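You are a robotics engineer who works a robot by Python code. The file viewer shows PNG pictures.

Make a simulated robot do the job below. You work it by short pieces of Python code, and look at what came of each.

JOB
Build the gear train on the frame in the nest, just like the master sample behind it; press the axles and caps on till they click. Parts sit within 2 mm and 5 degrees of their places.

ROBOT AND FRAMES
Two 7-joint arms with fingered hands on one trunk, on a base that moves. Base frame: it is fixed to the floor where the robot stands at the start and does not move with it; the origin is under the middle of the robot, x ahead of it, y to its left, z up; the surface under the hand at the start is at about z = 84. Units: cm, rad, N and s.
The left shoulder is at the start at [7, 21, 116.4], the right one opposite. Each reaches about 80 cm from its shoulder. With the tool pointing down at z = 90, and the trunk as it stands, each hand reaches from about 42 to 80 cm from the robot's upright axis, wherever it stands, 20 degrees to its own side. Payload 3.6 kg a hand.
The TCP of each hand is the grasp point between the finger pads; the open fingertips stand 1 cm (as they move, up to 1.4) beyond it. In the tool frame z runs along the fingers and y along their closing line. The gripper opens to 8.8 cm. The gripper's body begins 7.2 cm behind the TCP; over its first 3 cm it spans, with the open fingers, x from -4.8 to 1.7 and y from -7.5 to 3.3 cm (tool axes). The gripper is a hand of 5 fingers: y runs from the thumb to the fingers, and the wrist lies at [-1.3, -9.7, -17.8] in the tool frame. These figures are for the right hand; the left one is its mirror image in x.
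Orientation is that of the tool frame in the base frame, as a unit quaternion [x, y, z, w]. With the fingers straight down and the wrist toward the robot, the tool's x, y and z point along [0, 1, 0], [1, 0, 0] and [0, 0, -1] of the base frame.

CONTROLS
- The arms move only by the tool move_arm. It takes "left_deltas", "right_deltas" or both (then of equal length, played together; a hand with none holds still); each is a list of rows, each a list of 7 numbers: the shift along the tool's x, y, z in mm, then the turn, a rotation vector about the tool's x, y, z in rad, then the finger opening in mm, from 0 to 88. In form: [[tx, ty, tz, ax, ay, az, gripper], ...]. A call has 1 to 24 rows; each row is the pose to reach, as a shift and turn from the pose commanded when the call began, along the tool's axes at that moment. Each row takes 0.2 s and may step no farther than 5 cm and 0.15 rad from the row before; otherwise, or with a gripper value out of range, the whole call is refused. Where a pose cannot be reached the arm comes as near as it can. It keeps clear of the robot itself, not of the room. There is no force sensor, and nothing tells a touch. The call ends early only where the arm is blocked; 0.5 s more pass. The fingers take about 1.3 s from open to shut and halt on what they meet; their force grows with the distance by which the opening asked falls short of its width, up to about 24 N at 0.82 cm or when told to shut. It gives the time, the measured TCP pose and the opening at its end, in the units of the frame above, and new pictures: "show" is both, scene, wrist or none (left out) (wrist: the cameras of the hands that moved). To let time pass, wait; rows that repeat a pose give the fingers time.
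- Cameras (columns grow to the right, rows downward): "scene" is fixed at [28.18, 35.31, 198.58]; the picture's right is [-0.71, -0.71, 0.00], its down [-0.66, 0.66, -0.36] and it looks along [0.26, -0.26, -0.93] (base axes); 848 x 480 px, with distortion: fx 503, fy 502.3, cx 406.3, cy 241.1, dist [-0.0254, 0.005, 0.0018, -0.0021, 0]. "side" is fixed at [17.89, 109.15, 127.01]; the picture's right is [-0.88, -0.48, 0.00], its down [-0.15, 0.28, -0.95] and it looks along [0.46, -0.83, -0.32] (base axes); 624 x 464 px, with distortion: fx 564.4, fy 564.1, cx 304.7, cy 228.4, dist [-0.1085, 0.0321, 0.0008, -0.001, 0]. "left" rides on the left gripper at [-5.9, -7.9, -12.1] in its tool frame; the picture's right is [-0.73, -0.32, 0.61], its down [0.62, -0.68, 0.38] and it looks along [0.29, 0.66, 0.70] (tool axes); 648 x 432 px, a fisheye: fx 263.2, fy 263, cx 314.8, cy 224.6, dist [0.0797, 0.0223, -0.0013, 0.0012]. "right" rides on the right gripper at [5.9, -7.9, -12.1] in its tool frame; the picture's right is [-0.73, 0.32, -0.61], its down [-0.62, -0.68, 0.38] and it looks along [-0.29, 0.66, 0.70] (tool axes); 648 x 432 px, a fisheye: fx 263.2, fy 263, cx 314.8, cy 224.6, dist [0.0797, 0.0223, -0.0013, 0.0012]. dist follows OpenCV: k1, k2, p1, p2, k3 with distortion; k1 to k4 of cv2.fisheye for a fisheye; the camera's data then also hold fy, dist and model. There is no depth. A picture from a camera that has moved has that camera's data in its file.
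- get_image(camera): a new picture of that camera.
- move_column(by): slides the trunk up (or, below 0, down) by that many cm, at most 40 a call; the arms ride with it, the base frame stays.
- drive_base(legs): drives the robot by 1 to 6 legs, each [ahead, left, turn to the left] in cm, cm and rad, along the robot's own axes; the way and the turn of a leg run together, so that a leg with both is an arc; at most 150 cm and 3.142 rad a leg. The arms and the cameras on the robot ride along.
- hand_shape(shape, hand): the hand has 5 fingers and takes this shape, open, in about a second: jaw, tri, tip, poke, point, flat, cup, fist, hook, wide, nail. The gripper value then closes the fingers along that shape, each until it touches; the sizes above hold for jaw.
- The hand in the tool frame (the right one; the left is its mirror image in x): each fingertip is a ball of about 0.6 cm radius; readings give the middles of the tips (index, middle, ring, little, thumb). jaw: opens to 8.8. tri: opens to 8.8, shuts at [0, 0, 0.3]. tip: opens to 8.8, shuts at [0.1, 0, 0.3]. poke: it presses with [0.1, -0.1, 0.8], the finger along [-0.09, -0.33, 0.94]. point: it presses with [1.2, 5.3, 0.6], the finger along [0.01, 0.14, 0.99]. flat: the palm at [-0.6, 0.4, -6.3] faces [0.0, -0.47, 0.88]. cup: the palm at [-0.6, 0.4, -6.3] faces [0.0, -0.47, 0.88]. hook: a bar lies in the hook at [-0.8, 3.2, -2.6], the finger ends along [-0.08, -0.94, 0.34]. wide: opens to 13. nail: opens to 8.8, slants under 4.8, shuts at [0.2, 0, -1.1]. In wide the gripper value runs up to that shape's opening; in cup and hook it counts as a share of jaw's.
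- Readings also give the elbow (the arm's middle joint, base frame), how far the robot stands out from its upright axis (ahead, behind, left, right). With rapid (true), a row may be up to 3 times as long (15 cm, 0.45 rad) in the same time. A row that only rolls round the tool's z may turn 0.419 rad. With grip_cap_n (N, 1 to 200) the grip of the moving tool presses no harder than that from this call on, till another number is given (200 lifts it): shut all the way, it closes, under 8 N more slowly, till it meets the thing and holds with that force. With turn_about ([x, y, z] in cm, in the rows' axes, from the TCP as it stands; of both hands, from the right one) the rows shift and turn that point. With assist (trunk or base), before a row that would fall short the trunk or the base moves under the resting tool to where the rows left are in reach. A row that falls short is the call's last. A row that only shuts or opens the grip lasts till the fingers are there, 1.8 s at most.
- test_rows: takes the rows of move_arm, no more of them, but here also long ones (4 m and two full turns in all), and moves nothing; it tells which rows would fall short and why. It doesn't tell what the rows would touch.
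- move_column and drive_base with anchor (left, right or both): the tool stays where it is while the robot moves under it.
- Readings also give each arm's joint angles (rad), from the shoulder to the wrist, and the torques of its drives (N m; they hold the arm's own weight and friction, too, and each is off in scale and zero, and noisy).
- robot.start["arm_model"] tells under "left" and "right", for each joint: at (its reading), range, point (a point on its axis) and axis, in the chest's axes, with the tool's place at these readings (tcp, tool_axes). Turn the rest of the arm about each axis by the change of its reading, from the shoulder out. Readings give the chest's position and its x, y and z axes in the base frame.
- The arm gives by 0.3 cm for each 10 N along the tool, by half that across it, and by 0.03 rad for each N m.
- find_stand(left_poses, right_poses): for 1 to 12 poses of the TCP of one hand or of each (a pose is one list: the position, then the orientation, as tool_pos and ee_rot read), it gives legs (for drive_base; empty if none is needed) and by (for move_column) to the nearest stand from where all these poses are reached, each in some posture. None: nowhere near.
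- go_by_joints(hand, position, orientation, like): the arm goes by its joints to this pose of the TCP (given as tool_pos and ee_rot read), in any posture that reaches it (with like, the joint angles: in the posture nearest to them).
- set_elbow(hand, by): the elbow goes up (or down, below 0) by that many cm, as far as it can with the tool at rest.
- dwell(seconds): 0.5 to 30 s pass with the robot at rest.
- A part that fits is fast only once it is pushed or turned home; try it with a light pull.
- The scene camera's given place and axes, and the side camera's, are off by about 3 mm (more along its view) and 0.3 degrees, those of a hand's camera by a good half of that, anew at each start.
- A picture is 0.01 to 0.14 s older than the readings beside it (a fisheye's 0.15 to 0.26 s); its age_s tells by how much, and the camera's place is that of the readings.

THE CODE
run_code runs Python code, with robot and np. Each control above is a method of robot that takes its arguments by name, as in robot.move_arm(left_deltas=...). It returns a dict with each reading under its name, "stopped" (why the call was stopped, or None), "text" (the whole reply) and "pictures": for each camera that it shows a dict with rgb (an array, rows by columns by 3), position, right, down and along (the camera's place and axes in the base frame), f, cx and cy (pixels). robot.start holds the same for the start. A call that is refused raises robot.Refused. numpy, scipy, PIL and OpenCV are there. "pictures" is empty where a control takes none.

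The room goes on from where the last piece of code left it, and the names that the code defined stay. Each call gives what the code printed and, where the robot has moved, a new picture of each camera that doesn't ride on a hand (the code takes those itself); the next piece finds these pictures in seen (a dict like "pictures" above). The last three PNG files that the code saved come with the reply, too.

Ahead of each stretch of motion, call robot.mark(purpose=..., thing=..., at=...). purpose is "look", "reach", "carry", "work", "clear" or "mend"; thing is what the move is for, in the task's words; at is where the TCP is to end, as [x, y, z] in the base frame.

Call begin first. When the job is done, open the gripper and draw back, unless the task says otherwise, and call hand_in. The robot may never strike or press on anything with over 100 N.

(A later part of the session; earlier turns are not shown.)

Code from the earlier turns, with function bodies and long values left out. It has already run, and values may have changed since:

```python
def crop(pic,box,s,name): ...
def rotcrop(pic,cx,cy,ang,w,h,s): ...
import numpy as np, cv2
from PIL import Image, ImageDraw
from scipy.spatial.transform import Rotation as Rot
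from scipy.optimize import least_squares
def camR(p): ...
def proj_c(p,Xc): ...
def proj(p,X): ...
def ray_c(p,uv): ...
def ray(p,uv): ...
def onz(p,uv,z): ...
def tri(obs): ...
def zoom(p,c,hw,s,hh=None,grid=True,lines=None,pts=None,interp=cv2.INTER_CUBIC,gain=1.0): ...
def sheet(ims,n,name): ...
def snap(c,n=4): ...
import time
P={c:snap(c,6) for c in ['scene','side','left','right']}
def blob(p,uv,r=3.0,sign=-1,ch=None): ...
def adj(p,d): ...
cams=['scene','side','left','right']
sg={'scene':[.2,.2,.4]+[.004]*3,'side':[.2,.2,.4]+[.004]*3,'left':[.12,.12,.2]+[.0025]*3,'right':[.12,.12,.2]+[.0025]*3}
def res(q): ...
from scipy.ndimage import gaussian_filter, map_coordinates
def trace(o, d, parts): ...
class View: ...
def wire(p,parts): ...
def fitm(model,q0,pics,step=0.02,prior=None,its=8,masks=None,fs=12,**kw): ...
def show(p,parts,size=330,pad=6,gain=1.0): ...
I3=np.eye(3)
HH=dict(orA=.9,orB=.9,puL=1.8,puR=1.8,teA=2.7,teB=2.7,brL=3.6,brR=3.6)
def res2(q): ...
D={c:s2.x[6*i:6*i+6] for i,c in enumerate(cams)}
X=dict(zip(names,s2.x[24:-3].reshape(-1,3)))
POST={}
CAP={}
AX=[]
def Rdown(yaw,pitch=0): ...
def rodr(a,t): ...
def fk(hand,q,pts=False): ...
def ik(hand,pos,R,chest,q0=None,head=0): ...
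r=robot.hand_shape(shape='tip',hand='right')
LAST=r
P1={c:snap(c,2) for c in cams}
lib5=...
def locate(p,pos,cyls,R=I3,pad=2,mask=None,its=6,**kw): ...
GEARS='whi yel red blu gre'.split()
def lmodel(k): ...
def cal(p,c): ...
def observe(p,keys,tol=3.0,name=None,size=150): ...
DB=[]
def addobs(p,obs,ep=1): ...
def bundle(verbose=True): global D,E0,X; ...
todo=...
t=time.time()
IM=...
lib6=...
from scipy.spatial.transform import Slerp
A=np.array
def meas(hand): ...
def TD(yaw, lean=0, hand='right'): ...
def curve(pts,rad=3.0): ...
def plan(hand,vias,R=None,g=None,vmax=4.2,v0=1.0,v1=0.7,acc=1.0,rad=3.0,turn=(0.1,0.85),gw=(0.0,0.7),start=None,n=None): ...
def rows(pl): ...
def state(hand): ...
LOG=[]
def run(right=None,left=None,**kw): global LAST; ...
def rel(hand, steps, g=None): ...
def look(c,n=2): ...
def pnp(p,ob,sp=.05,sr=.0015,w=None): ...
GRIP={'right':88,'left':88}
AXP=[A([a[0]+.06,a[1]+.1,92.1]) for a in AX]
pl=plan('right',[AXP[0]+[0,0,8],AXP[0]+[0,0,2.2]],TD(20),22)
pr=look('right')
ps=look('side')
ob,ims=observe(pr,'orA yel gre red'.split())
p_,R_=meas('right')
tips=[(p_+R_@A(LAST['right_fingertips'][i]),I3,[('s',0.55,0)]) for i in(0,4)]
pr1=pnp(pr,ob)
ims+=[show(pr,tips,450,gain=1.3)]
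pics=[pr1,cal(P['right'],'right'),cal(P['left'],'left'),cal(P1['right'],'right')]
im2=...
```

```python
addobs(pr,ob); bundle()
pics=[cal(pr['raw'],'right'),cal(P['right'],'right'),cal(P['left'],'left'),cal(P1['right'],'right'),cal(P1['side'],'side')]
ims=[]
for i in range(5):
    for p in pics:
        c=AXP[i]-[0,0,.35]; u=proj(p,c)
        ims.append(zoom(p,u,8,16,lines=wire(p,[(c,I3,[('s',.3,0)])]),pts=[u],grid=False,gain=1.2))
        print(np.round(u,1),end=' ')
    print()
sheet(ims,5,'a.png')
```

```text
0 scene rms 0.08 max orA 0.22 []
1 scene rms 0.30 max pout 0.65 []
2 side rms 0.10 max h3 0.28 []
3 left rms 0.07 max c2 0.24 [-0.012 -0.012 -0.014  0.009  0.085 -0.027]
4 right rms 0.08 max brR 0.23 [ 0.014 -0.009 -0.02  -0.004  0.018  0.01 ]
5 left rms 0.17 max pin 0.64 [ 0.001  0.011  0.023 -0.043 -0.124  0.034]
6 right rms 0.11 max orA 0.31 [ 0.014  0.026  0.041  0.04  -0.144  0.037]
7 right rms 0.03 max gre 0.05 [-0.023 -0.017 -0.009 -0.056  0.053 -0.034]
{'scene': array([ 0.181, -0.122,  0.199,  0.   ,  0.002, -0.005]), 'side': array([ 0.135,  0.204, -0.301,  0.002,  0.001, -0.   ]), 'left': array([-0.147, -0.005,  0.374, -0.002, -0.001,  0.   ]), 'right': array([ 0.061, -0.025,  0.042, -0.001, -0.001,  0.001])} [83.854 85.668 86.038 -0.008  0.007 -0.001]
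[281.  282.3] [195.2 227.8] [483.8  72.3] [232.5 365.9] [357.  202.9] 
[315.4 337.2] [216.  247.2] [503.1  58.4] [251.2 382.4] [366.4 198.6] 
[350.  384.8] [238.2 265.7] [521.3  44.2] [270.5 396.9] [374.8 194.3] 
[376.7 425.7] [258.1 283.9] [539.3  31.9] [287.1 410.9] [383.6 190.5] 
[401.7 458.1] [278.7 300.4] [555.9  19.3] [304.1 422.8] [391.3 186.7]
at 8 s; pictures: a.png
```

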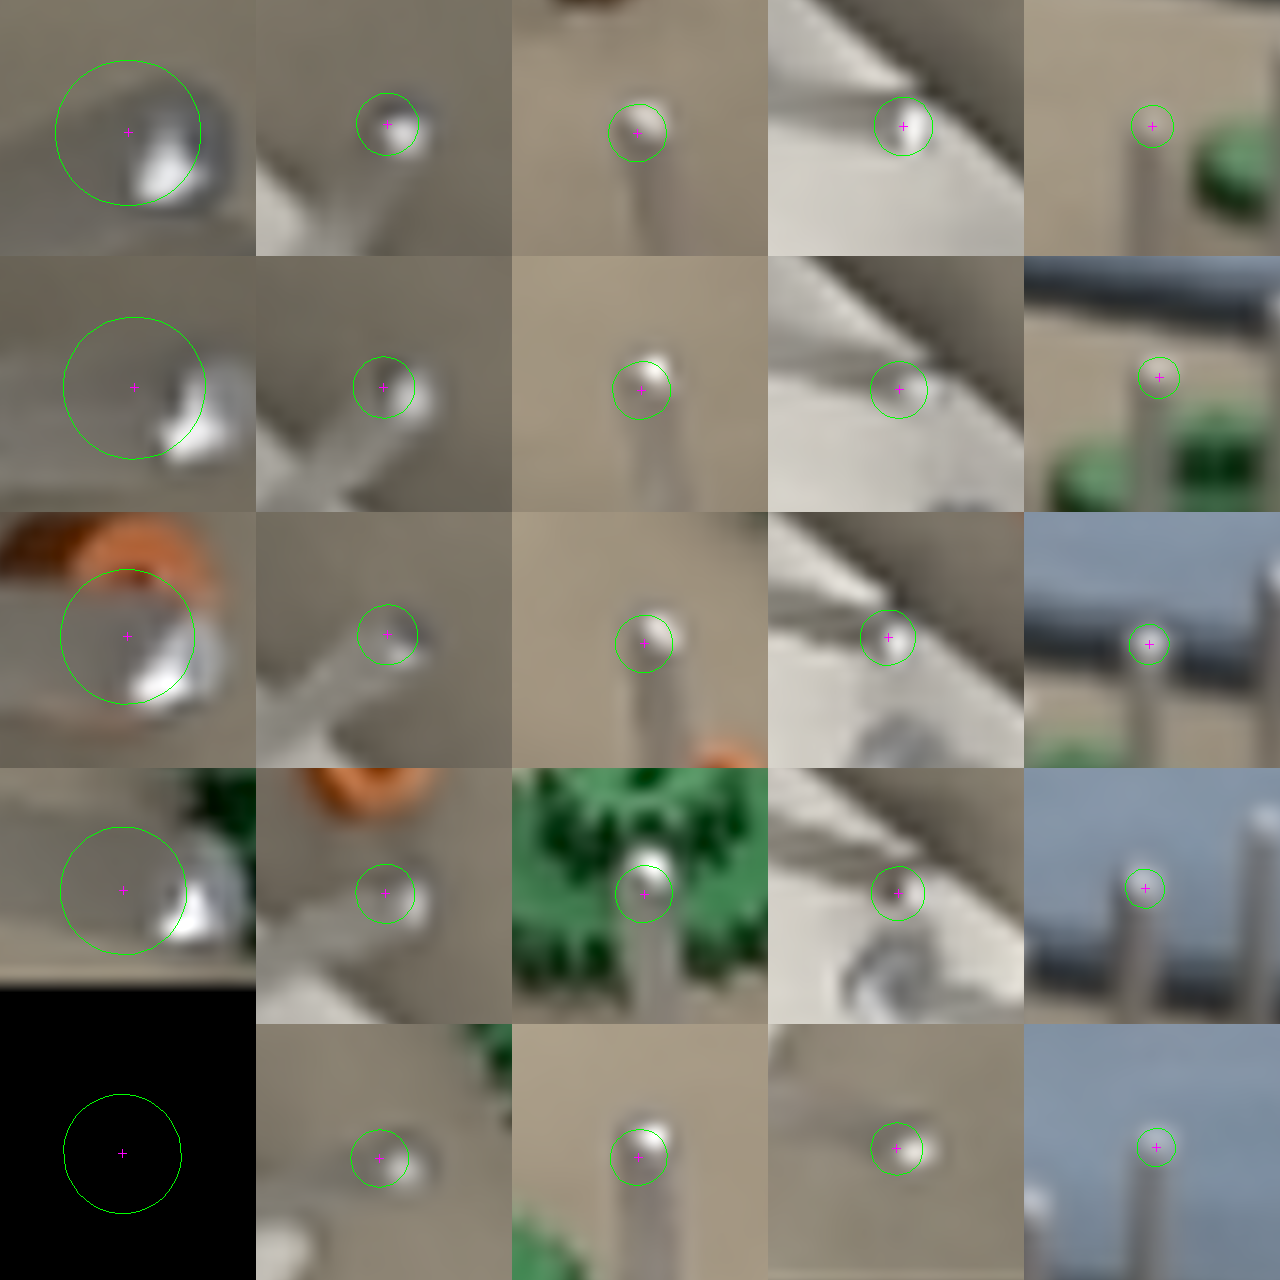

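```python
def tipw(rd,hand,i):
    return A(rd[hand+'_tool_pos'])+Rot.from_quat(rd[hand+'_ee_rot']).as_matrix()@A(rd[hand+'_fingertips'][i])
ims=[]
ps=cal(ps['raw'],'side'); pr=cal(pr['raw'],'right'); pl_=look('left'); psc=look('scene')
L=[(pr,LAST,'right',0),(pr,LAST,'right',4),(ps,LAST,'right',0),(ps,LAST,'right',4),(ps,LAST,'left',4),(pl_,LAST,'left',0),(pl_,LAST,'left',4),(cal(P['side'],'side'),robot.start,'left',4),(cal(P['right'],'right'),robot.start,'right',0),(cal(P['right'],'right'),robot.start,'right',4),(cal(P['side'],'side'),robot.start,'right',0),(cal(P1['right'],'right'),r,'right',0)]
for p,rd,h,i in L:
    c=tipw(rd,h,i); u=proj(p,c); hw=20 if p['cam'] in('left','right') else 10
    ims.append(zoom(p,u,hw,160/hw,lines=wire(p,[(c,I3,[('s',.55,0)])]),pts=[u],grid=False,gain=1.4))
sheet(ims,4,'a.png')
```

```text
at 8 s; pictures: a.png
```

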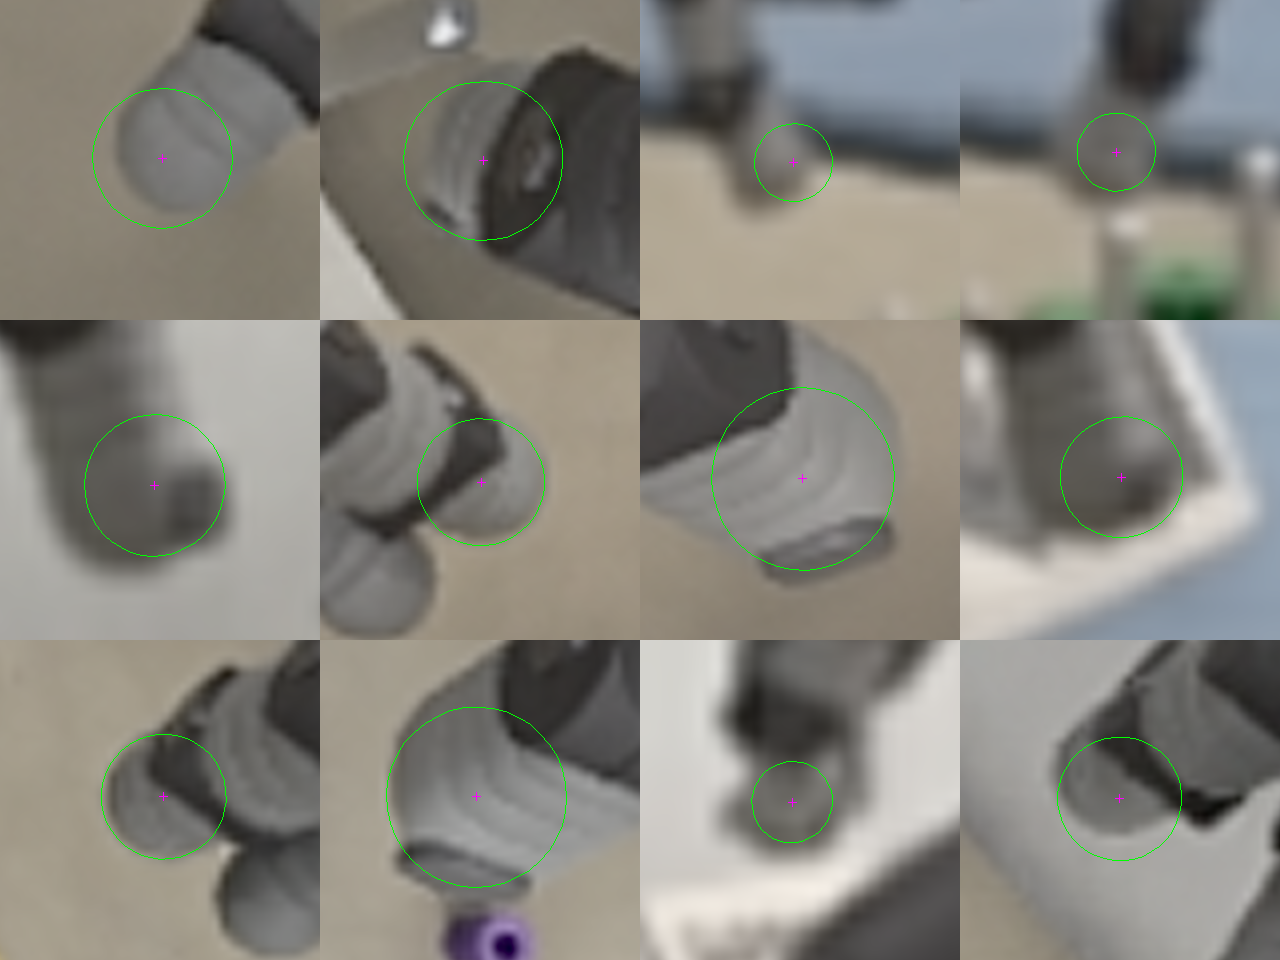

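```python
lib7=r'''
from scipy.optimize import minimize
from scipy.ndimage import spline_filter
def depth(o,d,parts):
    T=np.full(len(d),1e9)
    for pos,R,cyls in parts:
        oo=(o-pos)@R; dd=d@R
        a=dd[:,0]**2+dd[:,1]**2; b=oo[0]*dd[:,0]+oo[1]*dd[:,1]; c0=oo[0]**2+oo[1]**2
        for cy in cyls:
            if cy[0]=='s':
                _,r,zc=cy; r=r-.01; oc=oo-[0,0,zc]; bb=dd@oc; q=bb*bb-(oc@oc-r*r); t=-bb-np.sqrt(np.maximum(q,0)); T=np.where((q>0)&(t<T),t,T); continue
            r,z0,z1=cy[:3]; r=r-.01
            t=(z1-.005-oo[2])/dd[:,2]; rr=a*t*t+2*b*t+c0; T=np.where((rr<r*r)&(t<T)&(t>0),t,T)
            q=b*b-a*(c0-r*r); t=(-b-np.sqrt(np.maximum(q,0)))/a; z=oo[2]+dd[:,2]*t
            T=np.where((q>0)&(z>z0)&(z<z1)&(t<T),t,T)
    return T
def contour(p,parts,ns=None,ppc=None):
    # cylinder tuple: (r,z0,z1,rin[,flags]) flags: t top rim, b bottom rim, s sides, i bore
    Pt=[];Tg=[];cnt=[];k=0
    def N(L):
        nonlocal k
        n=ns[k] if ns is not None else max(4,int(L*ppc*1.5)); k+=1; cnt.append(n); return n
    for pos,R,cyls in parts:
        oo=(p['position']-pos)@R; az=np.arctan2(oo[1],oo[0]); rho=np.hypot(oo[0],oo[1])
        if ns is None: ppc=p['f']/np.linalg.norm(oo)
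        a_=[];t_=[]
        def arc(r,z,a0,a1):
            n=N(r*(a1-a0)); a=a0+(np.arange(n)+.5)/n*(a1-a0); a_.append(np.c_[r*np.cos(a),r*np.sin(a),z+0*a]); t_.append(np.c_[-np.sin(a),np.cos(a),0*a])
        for cy in cyls:
            if cy[0]=='s':
                _,r,zc=cy; v=oo-[0,0,zc]; v/=np.linalg.norm(v); e=A([-np.sin(az),np.cos(az),0]); f=np.cross(v,e); f*=np.sign(f[2])*(1 if zc>0 else -1)
                n=N(r*np.pi*1.5); a=(np.arange(n)+.5)/n*np.pi
                a_.append(r*(np.cos(a)[:,None]*e+np.sin(a)[:,None]*f)+[0,0,zc]); t_.append(-np.sin(a)[:,None]*e+np.cos(a)[:,None]*f); continue
            r,z0,z1,ri=cy[:4]; fl=cy[4] if len(cy)>4 else 'tbsi'; al=np.arccos(min(r/rho,1))
            if 't' in fl: arc(r,z1,az,az+2*np.pi)
            if 'b' in fl: arc(r,z0,az-al,az+al)
            if 'i' in fl and ri>0: arc(ri,z1,az,az+2*np.pi)
            if 's' in fl:
                for a in(az-al,az+al):
                    n=N((z1-z0)*rho/np.linalg.norm(oo)*.7); z=z0+(np.arange(n)+.5)/n*(z1-z0)
                    a_.append(np.c_[r*np.cos(a)+0*z,r*np.sin(a)+0*z,z]); t_.append(np.tile([0,0,1.],(n,1)))
        if a_: Pt.append(np.vstack(a_)@R.T+pos); Tg.append(np.vstack(t_)@R.T)
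    return np.vstack(Pt),np.vstack(Tg),cnt
def grads(p,sig):
    c=p['raw'].setdefault('_g',{}) if 'raw' in p else p.setdefault('_g',{})
    if sig not in c:
        im=p['rgb'].astype(np.float32)
        c[sig]=[spline_filter(im[...,k] if sig==0 else gaussian_filter(im[...,k],sig),3) for k in range(3)]
    return c[sig]
def edgeresp(p,u,n,sig):
    G=grads(p,sig); q=np.vstack([u+.35*n,u-.35*n]); m=len(u); e=0
    for g in G:
        v=map_coordinates(g,[q[:,1],q[:,0]],order=3,prefilter=False,mode='nearest'); e=e+(v[:m]-v[m:])**2
    return np.sqrt(e/3)/.7
def visible(p,Pt,parts):
    d=Pt-p['position']; L=np.linalg.norm(d,axis=1); T=depth(p['position'],d/L[:,None],parts); u=proj(p,Pt); H,W=p['rgb'].shape[:2]
    return (T>L-0.05)&(u[:,0]>2)&(u[:,0]<W-3)&(u[:,1]>2)&(u[:,1]<H-3)
def efit(model,q0,pics,step=0.03,prior=None,occ=None,masks=None,sigs=(1.0,0),wts=None):
    q0=A(q0,float); q=q0.copy(); step=np.broadcast_to(step,q.shape); pr_=np.full(len(q),1e3) if prior is None else A(prior,float)
    for sig in sigs:
        S=[]
        for i,p in enumerate(pics):
            Pt,Tg,ns=contour(p,model(q)); ok=visible(p,Pt,model(q)+(occ or []))
            if masks and masks[i] is not None: ok&=masks[i](proj(p,Pt))
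            S.append((ns,ok))
        def f(x):
            qq=q+x*step; s=0; mm=model(qq)
            for i,(p,(ns,ok)) in enumerate(zip(pics,S)):
                if not ok.any(): continue
                Pt,Tg,_=contour(p,mm,ns); Pt=Pt[ok]; u=proj(p,Pt); t=proj(p,Pt+.01*Tg[ok])-u; t/=np.linalg.norm(t,axis=1,keepdims=True)+1e-12
                s+=(wts[i] if wts else 1)*np.sqrt(edgeresp(p,u,np.c_[t[:,1],-t[:,0]],sig)+2).sum()
            return -s+2*(((qq-q0)/pr_)**2).sum()
        n=len(q); r=minimize(f,np.zeros(n),method='Nelder-Mead',options=dict(initial_simplex=np.vstack([np.zeros(n),np.eye(n)])*(1.5 if sig else .6),xatol=.03,fatol=.02,maxfev=150*n,adaptive=n>3))
        q=q+r.x*step
    return q
def eshow(p,parts,size=330,pad=5,gain=1.0,occ=None,txt=None,dots=True):
    Pt,Tg,_=contour(p,parts); ok=visible(p,Pt,parts+(occ or [])); U=proj(p,Pt); c=(U.min(0)+U.max(0))/2; hw=int(np.ceil(np.ptp(U,axis=0).max()/2+pad)); s=size/2/hw
    im=Image.fromarray(zoom(p,c,hw,s,grid=False,gain=gain)); d=ImageDraw.Draw(im); x0=int(round(c[0]-hw)); y0=int(round(c[1]-hw))
    if dots:
        for u,v in U[ok]: a,b=(u-x0)*s,(v-y0)*s; d.rectangle([a-.5,b-.5,a+.5,b+.5],fill=(0,255,0))
    if txt: d.text((2,2),txt,fill=(255,255,255))
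    return A(im)
def tilt(a,b): return Rot.from_rotvec([a,b,0]).as_matrix()
'''
open('lib7.py','w').write(lib7); exec(lib7)
pics=[pr,cal(P['right'],'right'),cal(P['left'],'left'),cal(P1['side'],'side')]
im2=[];t=time.time(); AXQ=[]
for i in range(5):
    m=lambda q:[(A([q[0],q[1],q[8]]),tilt(q[2],q[3]),[(q[5],0,q[6],0,'tb'),(q[7],q[6],q[4]-q[7],0,'s'),('s',q[7],q[4]-q[7])])]
    q=efit(m,[AXP[i][0],AXP[i][1]-.05,0,0,6.75,.55,.25,.3,85.23],pics,step=[.05,.05,.008,.008,.05,.02,.03,.02,.03],prior=[1,1,.1,.1,1,.1,.1,.05,.1],sigs=(1.5,.8,0)); print(q,'top',m(q)[0][0]+m(q)[0][1]@[0,0,q[4]]); AXQ.append(q)
    im2+=[eshow(p,m(q),290) for p in pics]
print(time.time()-t); sheet(im2,4,'b.png')
```

```text
[67.015 -4.339 -0.008 -0.026  6.352  0.553  0.03   0.285 85.19 ] top [66.849 -4.286 91.539]
[66.462 -8.822 -0.028 -0.036  6.813  0.631  0.06   0.298 85.214] top [66.22  -8.631 92.02 ]
[ 66.049 -13.303  -0.011  -0.005   6.654   0.64    0.083   0.303  85.302] top [ 66.015 -13.233  91.955]
[ 65.74  -17.91   -0.035  -0.019   7.031   0.591   0.258   0.302  85.144] top [ 65.604 -17.667  92.17 ]
[ 65.307 -22.176  -0.022  -0.033   6.397   0.577   0.108   0.338  85.236] top [ 65.097 -22.034  91.628]
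9.51139211654663
at 8 s; pictures: b.png
```

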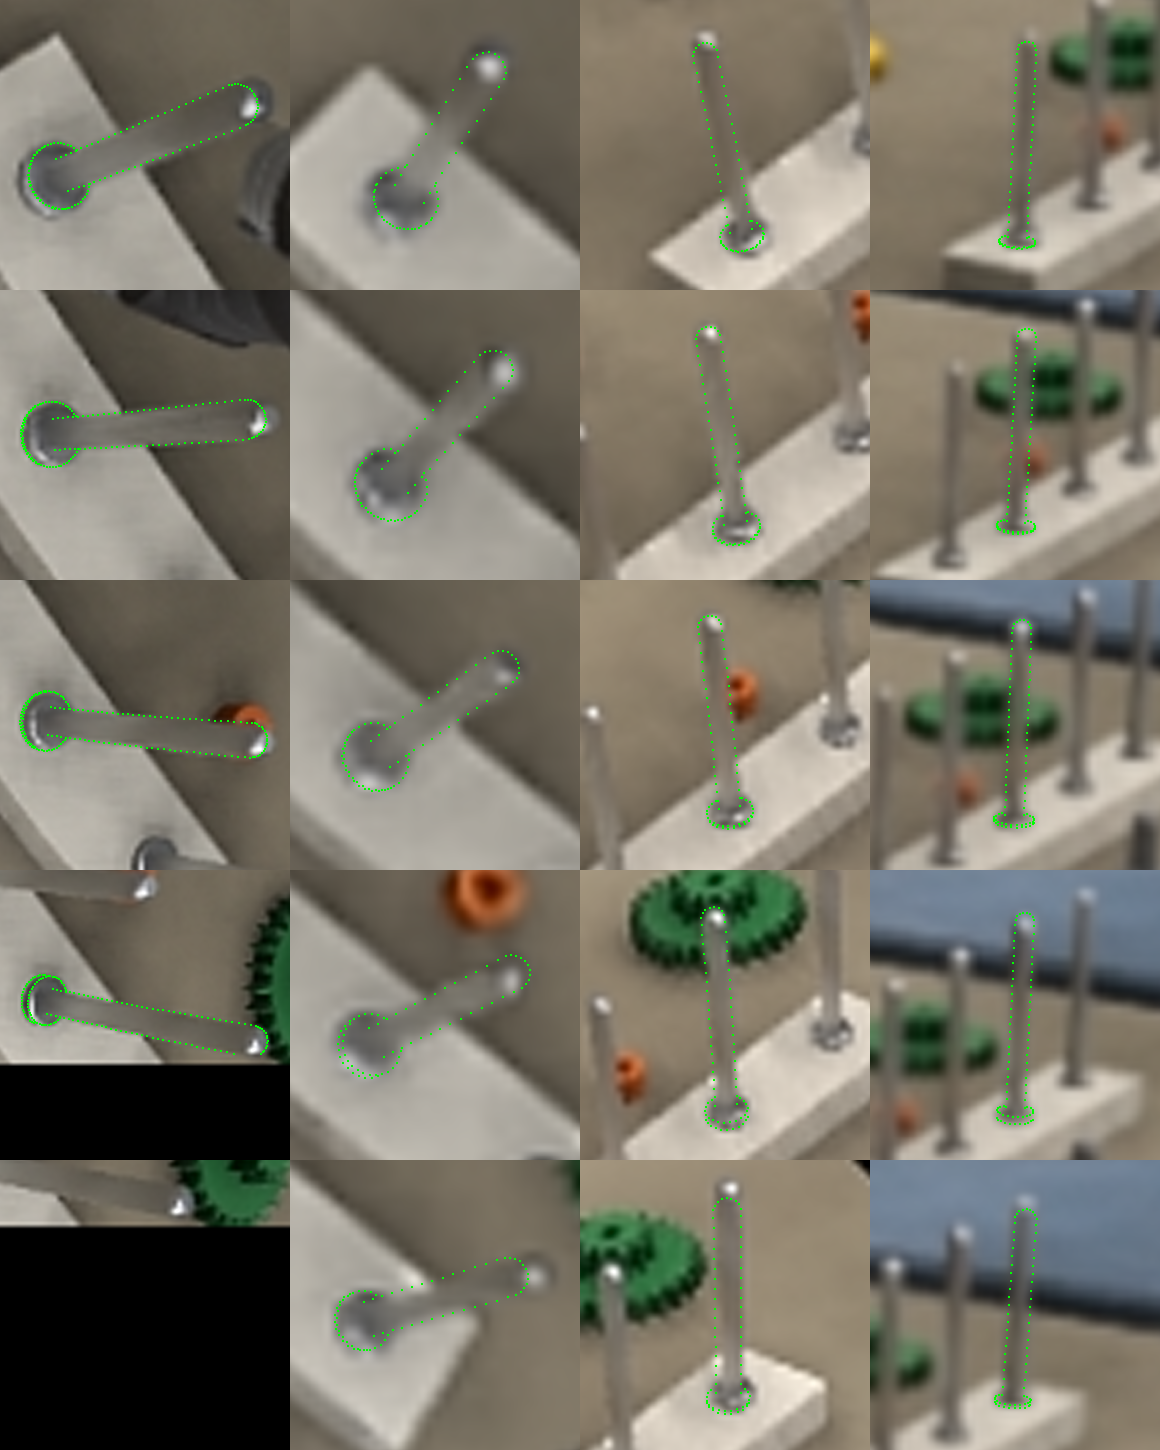

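```python
pics=[pr,cal(P['right'],'right'),cal(P['left'],'left'),cal(P1['side'],'side')]
print(tri(list(zip(pics,A([(283.3,283.3),(195.95,228.1),(484.1,72.05),(356.7,203)])))))
im2=[];AXQ=[]
for i in range(5):
    m=lambda q:[(A([q[0],q[1],85.23]),I3,[(.3,.9,6.3,0,'s')])]
    q=efit(m,[AXP[i][0]+.15,AXP[i][1]-.15],pics,step=.05,sigs=(.8,0)); 
    m2=lambda z:[(A([q[0],q[1],z[0]]),I3,[(z[1],0,z[2],0,'tb'),(.3,.25,6.5,0,'s'),('s',.3,6.5)])]
    print(q); AXQ.append(q)
    im2+=[eshow(p,m2([85.23,.6,.25]),290) for p in pics]
sheet(im2[:12],4,'b.png')
print(np.diff(AXQ,axis=0))
p_,R_=meas('right'); print(R_.T@(np.r_[AXQ[0],91]-p_))
```

```text
(array([66.801, -4.264, 91.678]), [array([-0.25,  0.02]), array([ 0.42, -0.1 ]), array([-0.12, -0.17]), array([ 0.08, -0.04])])
[66.892 -4.314]
[66.441 -8.809]
[ 66.045 -13.291]
[ 65.676 -17.808]
[ 65.317 -22.329]
[[-0.451 -4.495]
 [-0.396 -4.483]
 [-0.369 -4.517]
 [-0.359 -4.521]]
[-0.182  0.248  3.329]
at 8 s; pictures: b.png
```

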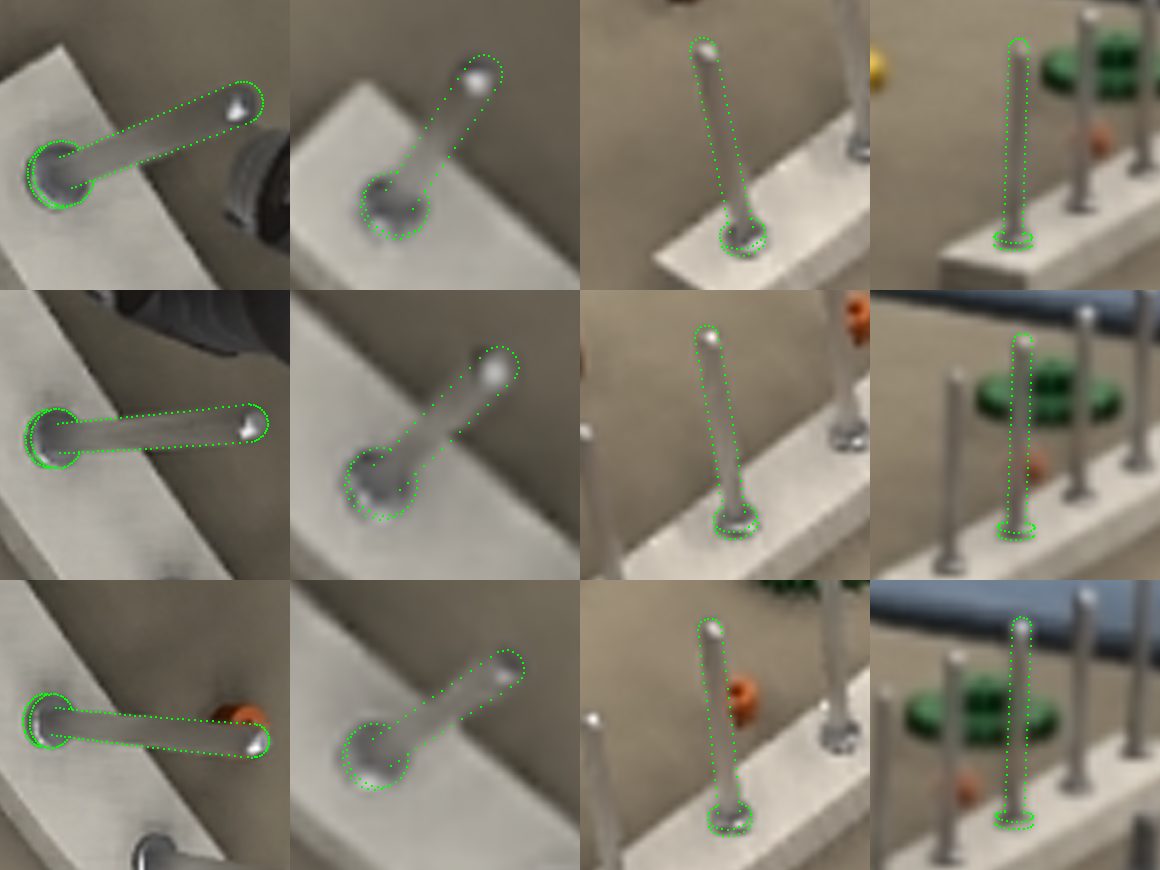

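```python
PIN=A([0.06,-0.08,0.33])
R=TD(20); tgt=A([66.83,-4.28,90.25])-R@PIN
pl=plan('right',[tgt+[0,0,2.0],tgt],R,16,vmax=1.3,v0=.7,v1=.5,rad=.8)
rw=rows(pl); rw.append(rw[-1][:6]+[0])
print(len(rw))
run(right=rw,grip_cap_n=12)
pr2=look('right'); ps2=look('side')
p_,R_=meas('right')
mm=[(A([66.83,-4.28,85.23]),I3,[(.6,0,.25,0,'tb'),(.3,.25,6.45,0,'s'),('s',.3,6.45)])]
sheet([eshow(pr2,mm,700,pad=20,gain=1.3),eshow(ps2,mm,700,pad=15,gain=1.5)],2,'a.png')
```

```text
5
t10.5 right pos [66.95 -4.37 90.56] yaw 20.1 z [ 0.002  0.003 -1.   ] open 0.0 tips [0.19, 0.18, 0.22] [-0.06, -0.4, 0.2] q [1.66, 0.953, -2.161, 1.887, 0.75, -0.667, 1.194] tq [12.14, 0.04, 5.57, -0.49, -0.13, 0.25, 0.46] chest [11.62, 11.39, 122.74]
at 10 s; pictures: scene, side, a.png
```

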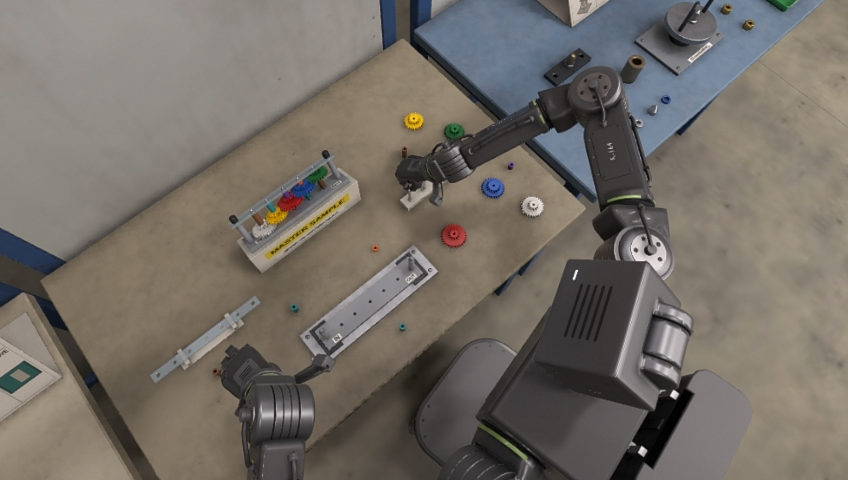

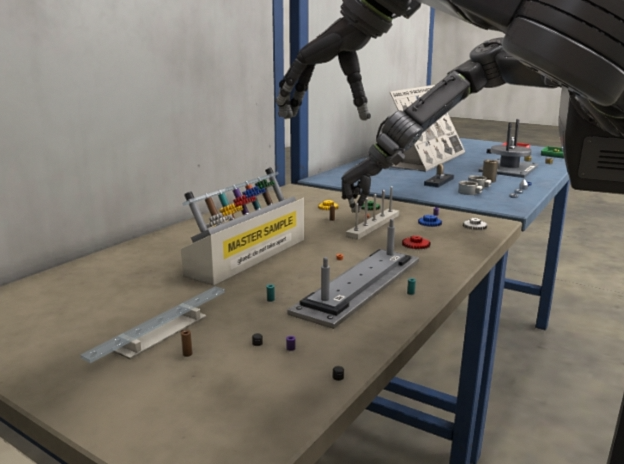

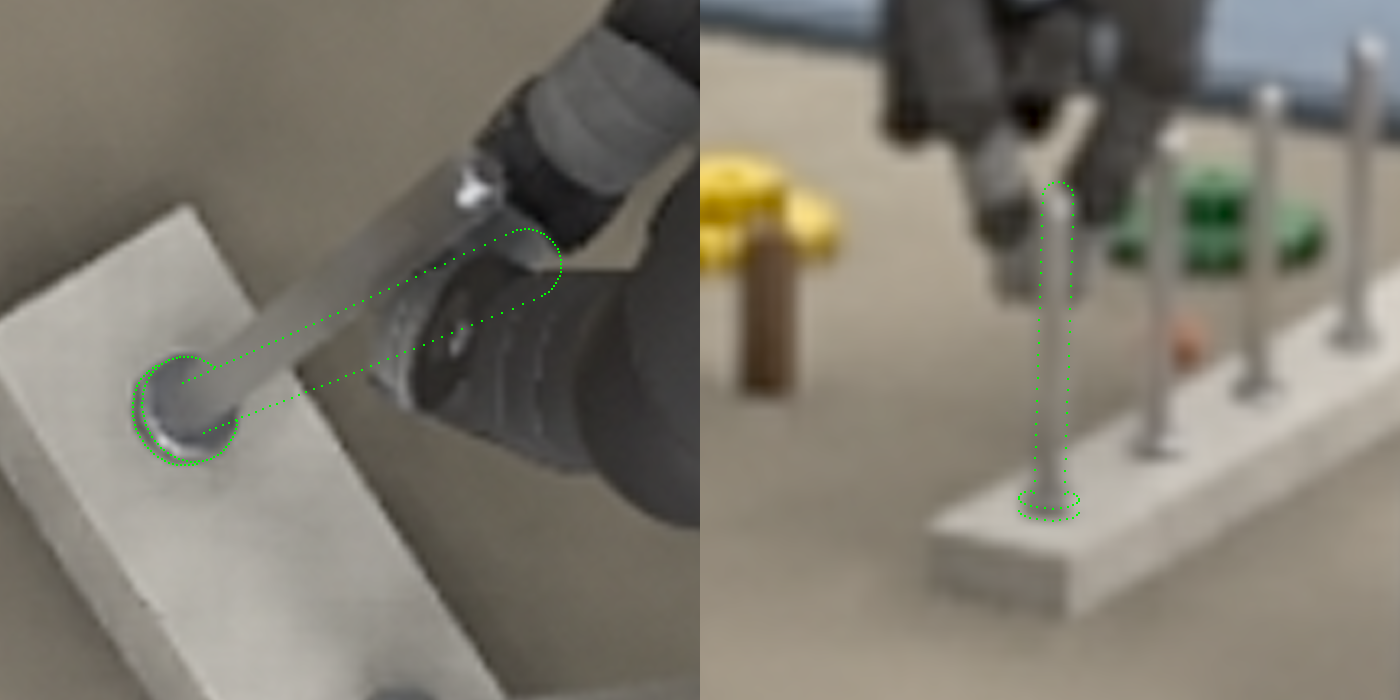

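```python
pl2=look('left'); psc2=look('scene')
p_,R_=meas('right')
tips=[(tipw(LAST,'right',i),I3,[('s',0.55,0)]) for i in(0,4)]
a=zoom(pr2,(305,272),35,12,lines=wire(pr2,tips),pts=[proj(pr2,t[0]) for t in tips],gain=1.8)
b=zoom(ps2,(357,208),20,14,30,lines=wire(ps2,tips),gain=1.8)
sheet([a,b],2,'a.png')
ob,ims=observe(pr2,'orA yel gre'.split()); print({k:ob[k]-proj(pr2,X[k]) for k in ob})
print(pr2['raw']['age_s'],robot.get_image(camera='right')['taken'])
sheet([zoom(pr2,(324,216),324,2,216)],1,'b.png')
print(LAST['text'])
```

```text
{'orA': array([0.471, 0.724]), 'yel': array([-0.58 , -0.322]), 'gre': array([0.403, 0.544])}
0.204 
clock: 10.5
left_tool_pos: [50.37, 43.9, 118.22]
left_ee_rot: [0.663, 0.749, -0.001, 0.0]
left_opening: 8.79
left_shape: jaw
left_fingertips: [[-0.51, 4.93, 0.19], [0.88, 4.98, 0.35], [2.22, 4.99, 0.04], [3.6, 4.81, -1.63], [0.0, -5.05, 0.12]]
left_joint angles: [2.351, 1.354, -1.895, 2.293, 1.464, -1.407, 0.944]
left_joint torques: [6.73, -5.82, 5.34, -2.01, -0.34, 0.34, 0.01]
left_elbow: [19.54, 62.96, 128.71]
right_tool_pos: [66.95, -4.37, 90.56]
right_ee_rot: [0.573, 0.82, 0.002, 0.0]
right_opening: 0.0
right_shape: tip
right_fingertips: [[0.19, 0.18, 0.22], [-0.73, -0.31, -4.22], [-2.1, -0.58, -4.83], [-3.0, -0.65, -5.35], [-0.06, -0.4, 0.2]]
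right_joint angles: [1.66, 0.953, -2.161, 1.887, 0.75, -0.667, 1.194]
right_joint torques: [12.14, 0.04, 5.57, -0.49, -0.13, 0.25, 0.46]
right_elbow: [42.83, -29.54, 122.77]
right joints allow a turn about the tool's z of: [2.269, -0.349]
trunk travel left (down, up): [-76.0, 18.0]
robot x, y, heading: [11.25, 11.14, 0.117]
stands out: [57.1, 26.7, 57.2, 52.2]
chest position: [11.62, 11.39, 122.74]
chest axes: [[0.9929, 0.1191, -0.0023], [-0.1191, 0.9929, -0.0002], [0.0023, 0.0005, 1.0]]
at 10 s; pictures: a.png, b.png
```

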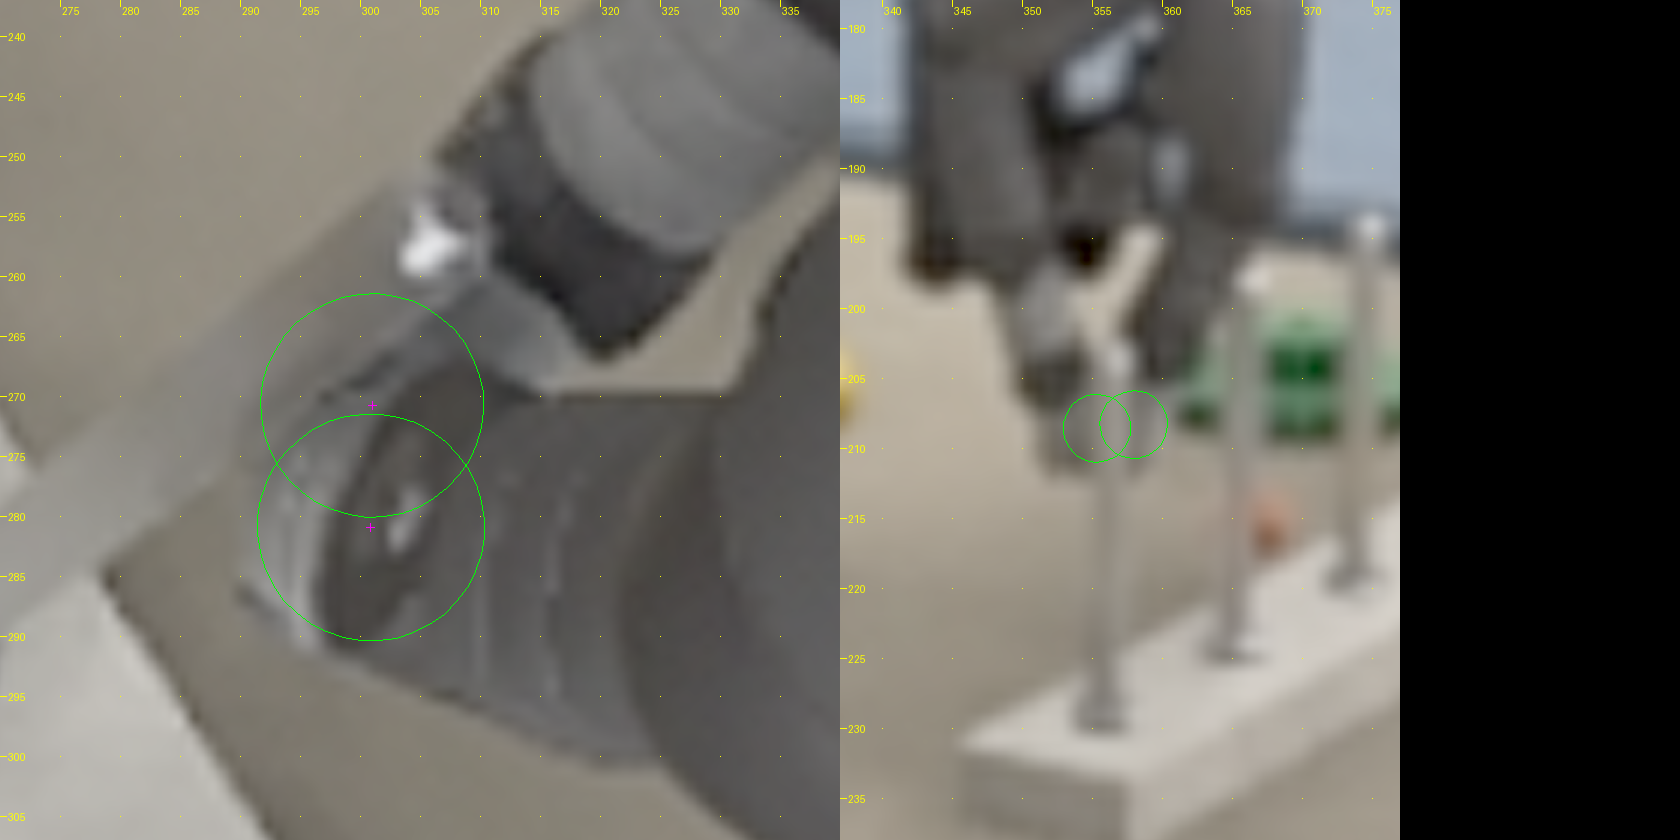

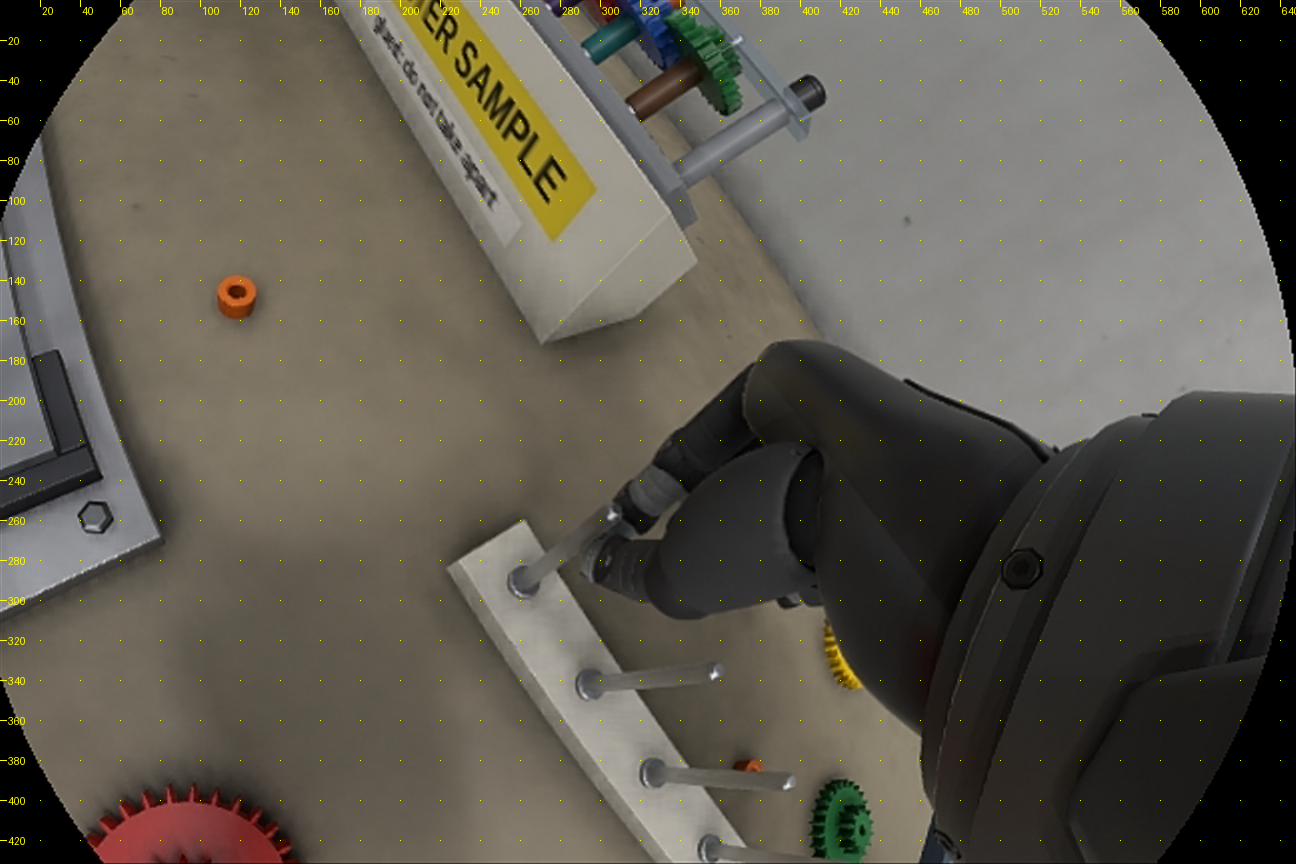

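```python
robot.mark(purpose='mend',thing='axle 1 (slipped from the pinch; grip anew with three fingers)',at=[66.8,-4.3,94])
rw=rel('right',[[0,0,0],[-.05,0,1.0],[-.1,0,2.4],[-.15,0,3.5]],[20,22,26,30])
run(right=rw)
LAST=robot.hand_shape(shape='tri',hand='right'); GRIP['right']=88; print(LAST['text'])
a1=look('right',3); RD1=LAST
LAST=robot.dwell(seconds=0.5); state('right'); print(LAST['right_fingertips'])
pr3=look('right',3); ps3=look('side',4); psc3=look('scene',4); RD3=LAST
d=np.abs(a1['rgb']-pr3['rgb']).mean(2)
sheet([zoom(pr3,(324,216),324,1.8,216),zoom(np.dstack([d*4]*3),(324,216),324,1.8,216)],1,'a.png')
print(a1['position'],pr3['position'])
```

```text
t12.5 right pos [66.78 -4.31 93.96] yaw 20.1 z [ 0.002  0.003 -1.   ] open 2.94 tips [-0.02, 2.02, 0.37] [-0.04, -2.1, 0.33] q [1.745, 0.984, -2.15, 1.943, 0.857, -0.719, 1.121] tq [12.19, -0.13, 5.81, -0.27, -0.11, 0.2, 0.4] chest [11.62, 11.39, 122.74] 
clock: 13.4
left_tool_pos: [50.37, 43.9, 118.22]
left_ee_rot: [0.663, 0.749, -0.001, 0.0]
left_opening: 8.79
left_shape: jaw
left_fingertips: [[-0.51, 4.93, 0.19], [0.88, 4.98, 0.35], [2.22, 4.99, 0.04], [3.6, 4.81, -1.63], [0.0, -5.05, 0.12]]
left_joint angles: [2.351, 1.354, -1.895, 2.293, 1.464, -1.407, 0.944]
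left_joint torques: [6.71, -5.81, 5.29, -2.01, -0.33, 0.33, -0.01]
left_elbow: [19.54, 62.96, 128.71]
right_tool_pos: [66.78, -4.31, 93.98]
right_ee_rot: [0.573, 0.82, 0.002, 0.0]
right_opening: 8.07
right_shape: tri
right_fingertips: [[0.64, 4.72, 0.29], [-0.68, 4.52, 0.39], [-2.13, -0.66, -4.64], [-3.12, -0.74, -5.2], [-0.05, -4.94, 0.13]]
right_joint angles: [1.747, 0.984, -2.15, 1.943, 0.857, -0.719, 1.121]
right_joint torques: [12.05, -0.56, 5.74, -0.54, -0.16, 0.3, 0.46]
right_elbow: [42.61, -30.31, 124.38]
trunk travel left (down, up): [-76.0, 18.0]
robot x, y, heading: [11.25, 11.14, 0.117]
stands out: [59.6, 26.7, 57.2, 52.8]
chest position: [11.61, 11.39, 122.74]
chest axes: [[0.9929, 0.1191, -0.0023], [-0.1191, 0.9929, -0.0002], [0.0022, 0.0005, 1.0]]
t13.9 right pos [66.78 -4.31 93.98] yaw 20.1 z [ 0.002  0.003 -1.   ] open 8.79 tips [0.73, 4.92, 0.2] [-0.05, -4.94, 0.13] q [1.747, 0.984, -2.15, 1.943, 0.857, -0.719, 1.121] tq [12.09, -0.22, 5.83, -0.63, -0.14, 0.28, 0.45] chest [11.61, 11.39, 122.74] 
[[0.73, 4.92, 0.2], [-0.74, 4.99, 0.3], [-2.13, -0.66, -4.64], [-3.12, -0.74, -5.2], [-0.05, -4.94, 0.13]]
[ 57.475  -1.546 106.198] [ 57.465  -1.546 106.198]
at 14 s; pictures: scene, side, a.png
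```

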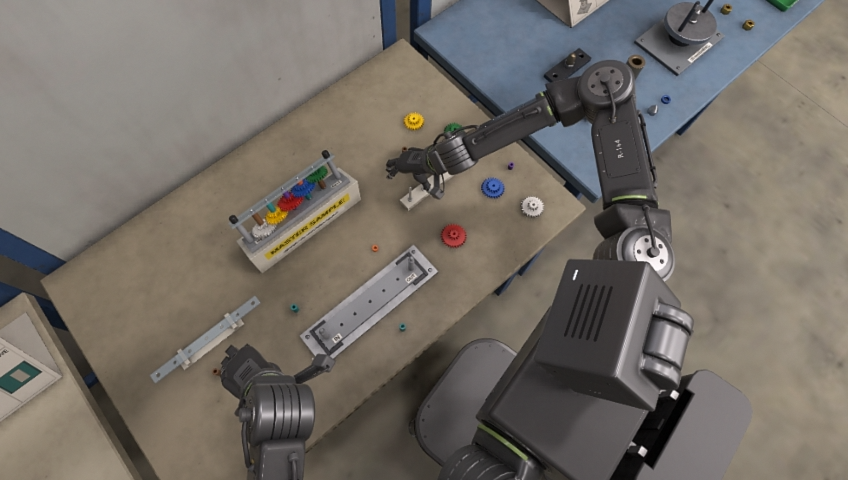

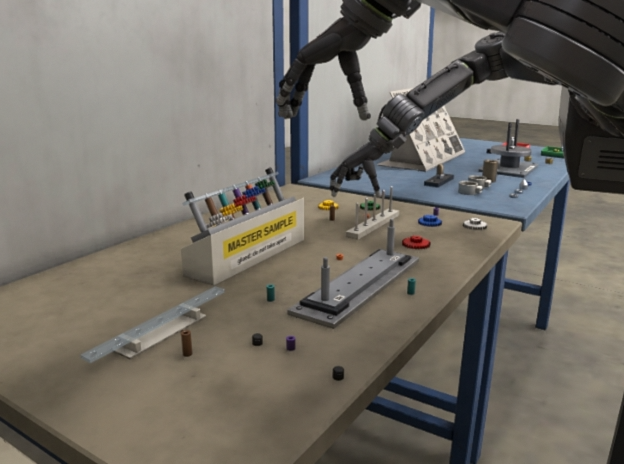

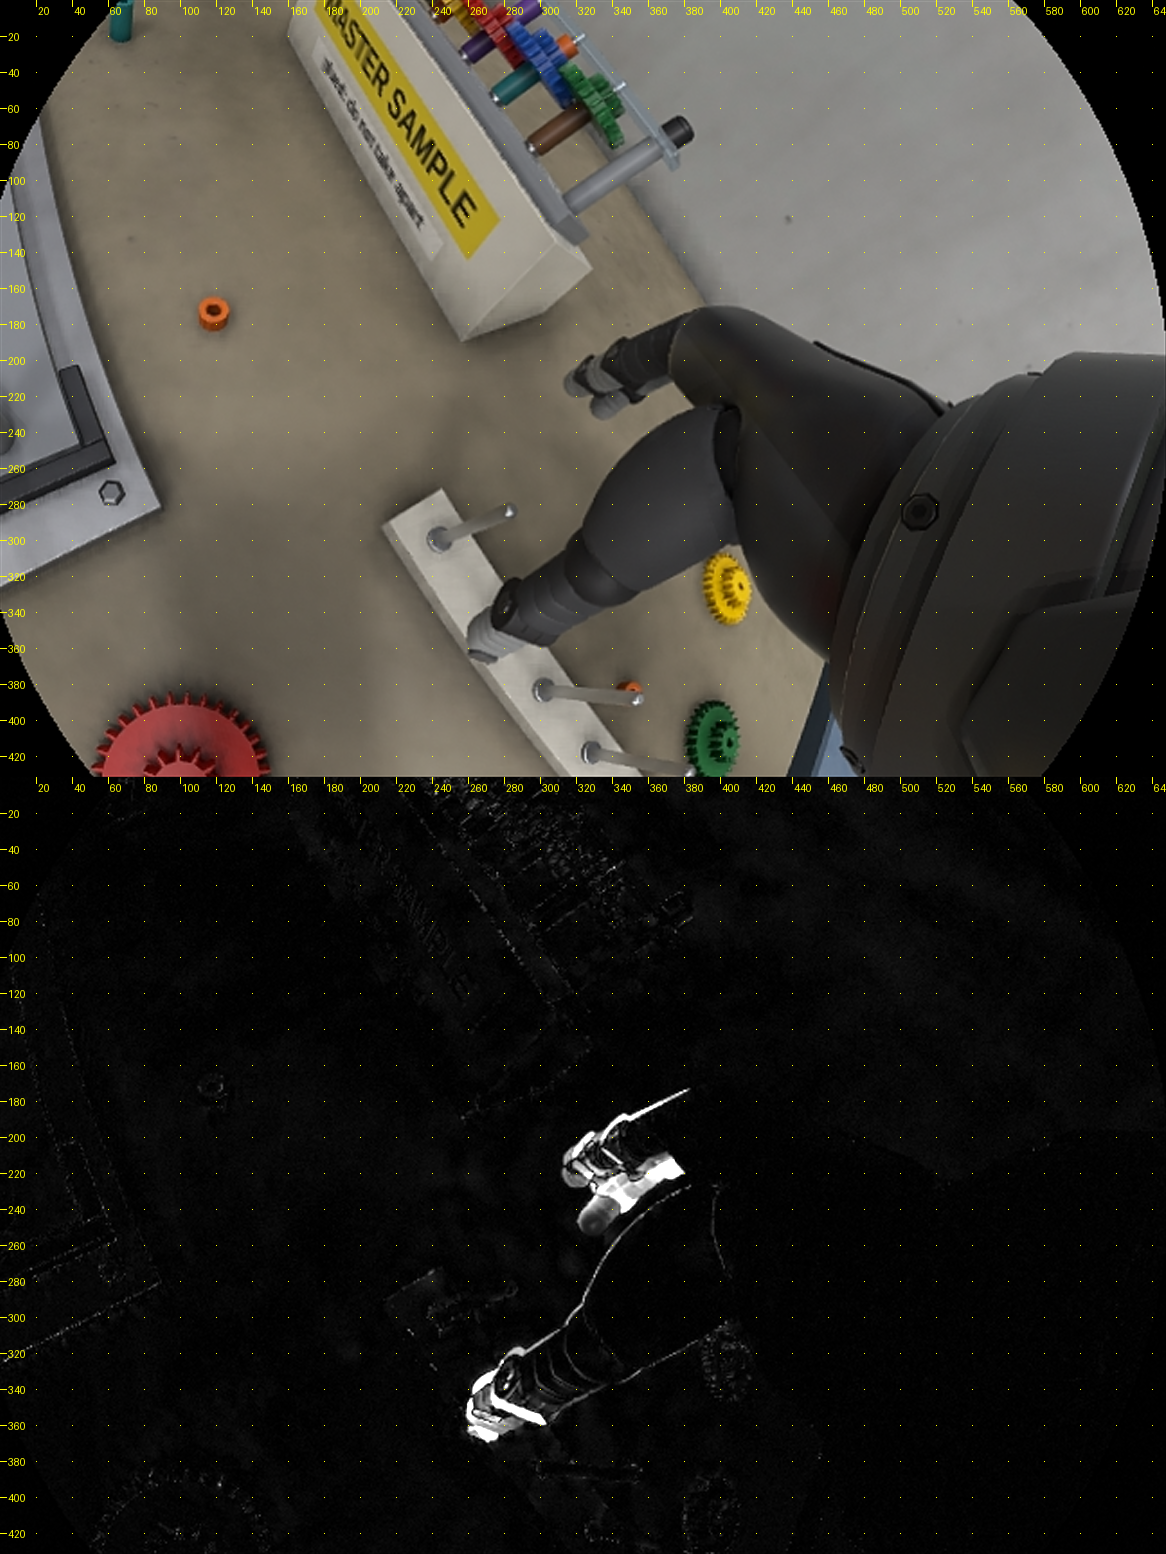

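```python
pl3=look('left',3)
ims=[]
L=[(pr3,'right',0),(pr3,'right',1),(pr3,'right',4),(ps3,'right',0),(ps3,'right',4),(psc3,'right',0),(psc3,'right',1),(pl3,'left',0),(pl3,'left',1),(pl3,'left',4),(ps3,'left',4),(pl3,'right',0)]
for p,h,i in L:
    c=tipw(LAST,h,i); u=proj(p,c); hw=16 if p['cam']==h else 8
    print(p['cam'],h,i,u)
    ims.append(zoom(p,u,hw,176/hw,lines=wire(p,[(c,I3,[('s',.55,0)])]),pts=[u],grid=False,gain=1.4))
sheet(ims,4,'a.png')
```

```text
right right 0 [317.766 214.782]
right right 1 [331.909 227.61 ]
right right 4 [267.427 355.228]
side right 0 [335.232 193.869]
side right 4 [379.145 194.602]
scene right 0 [389.632 177.606]
scene right 1 [392.059 172.703]
left left 0 [307.151 215.201]
left left 1 [294.413 227.995]
left left 4 [362.346 357.61 ]
side left 4 [365.488 114.411]
left right 0 [588.159  56.337]
at 14 s; pictures: a.png
```

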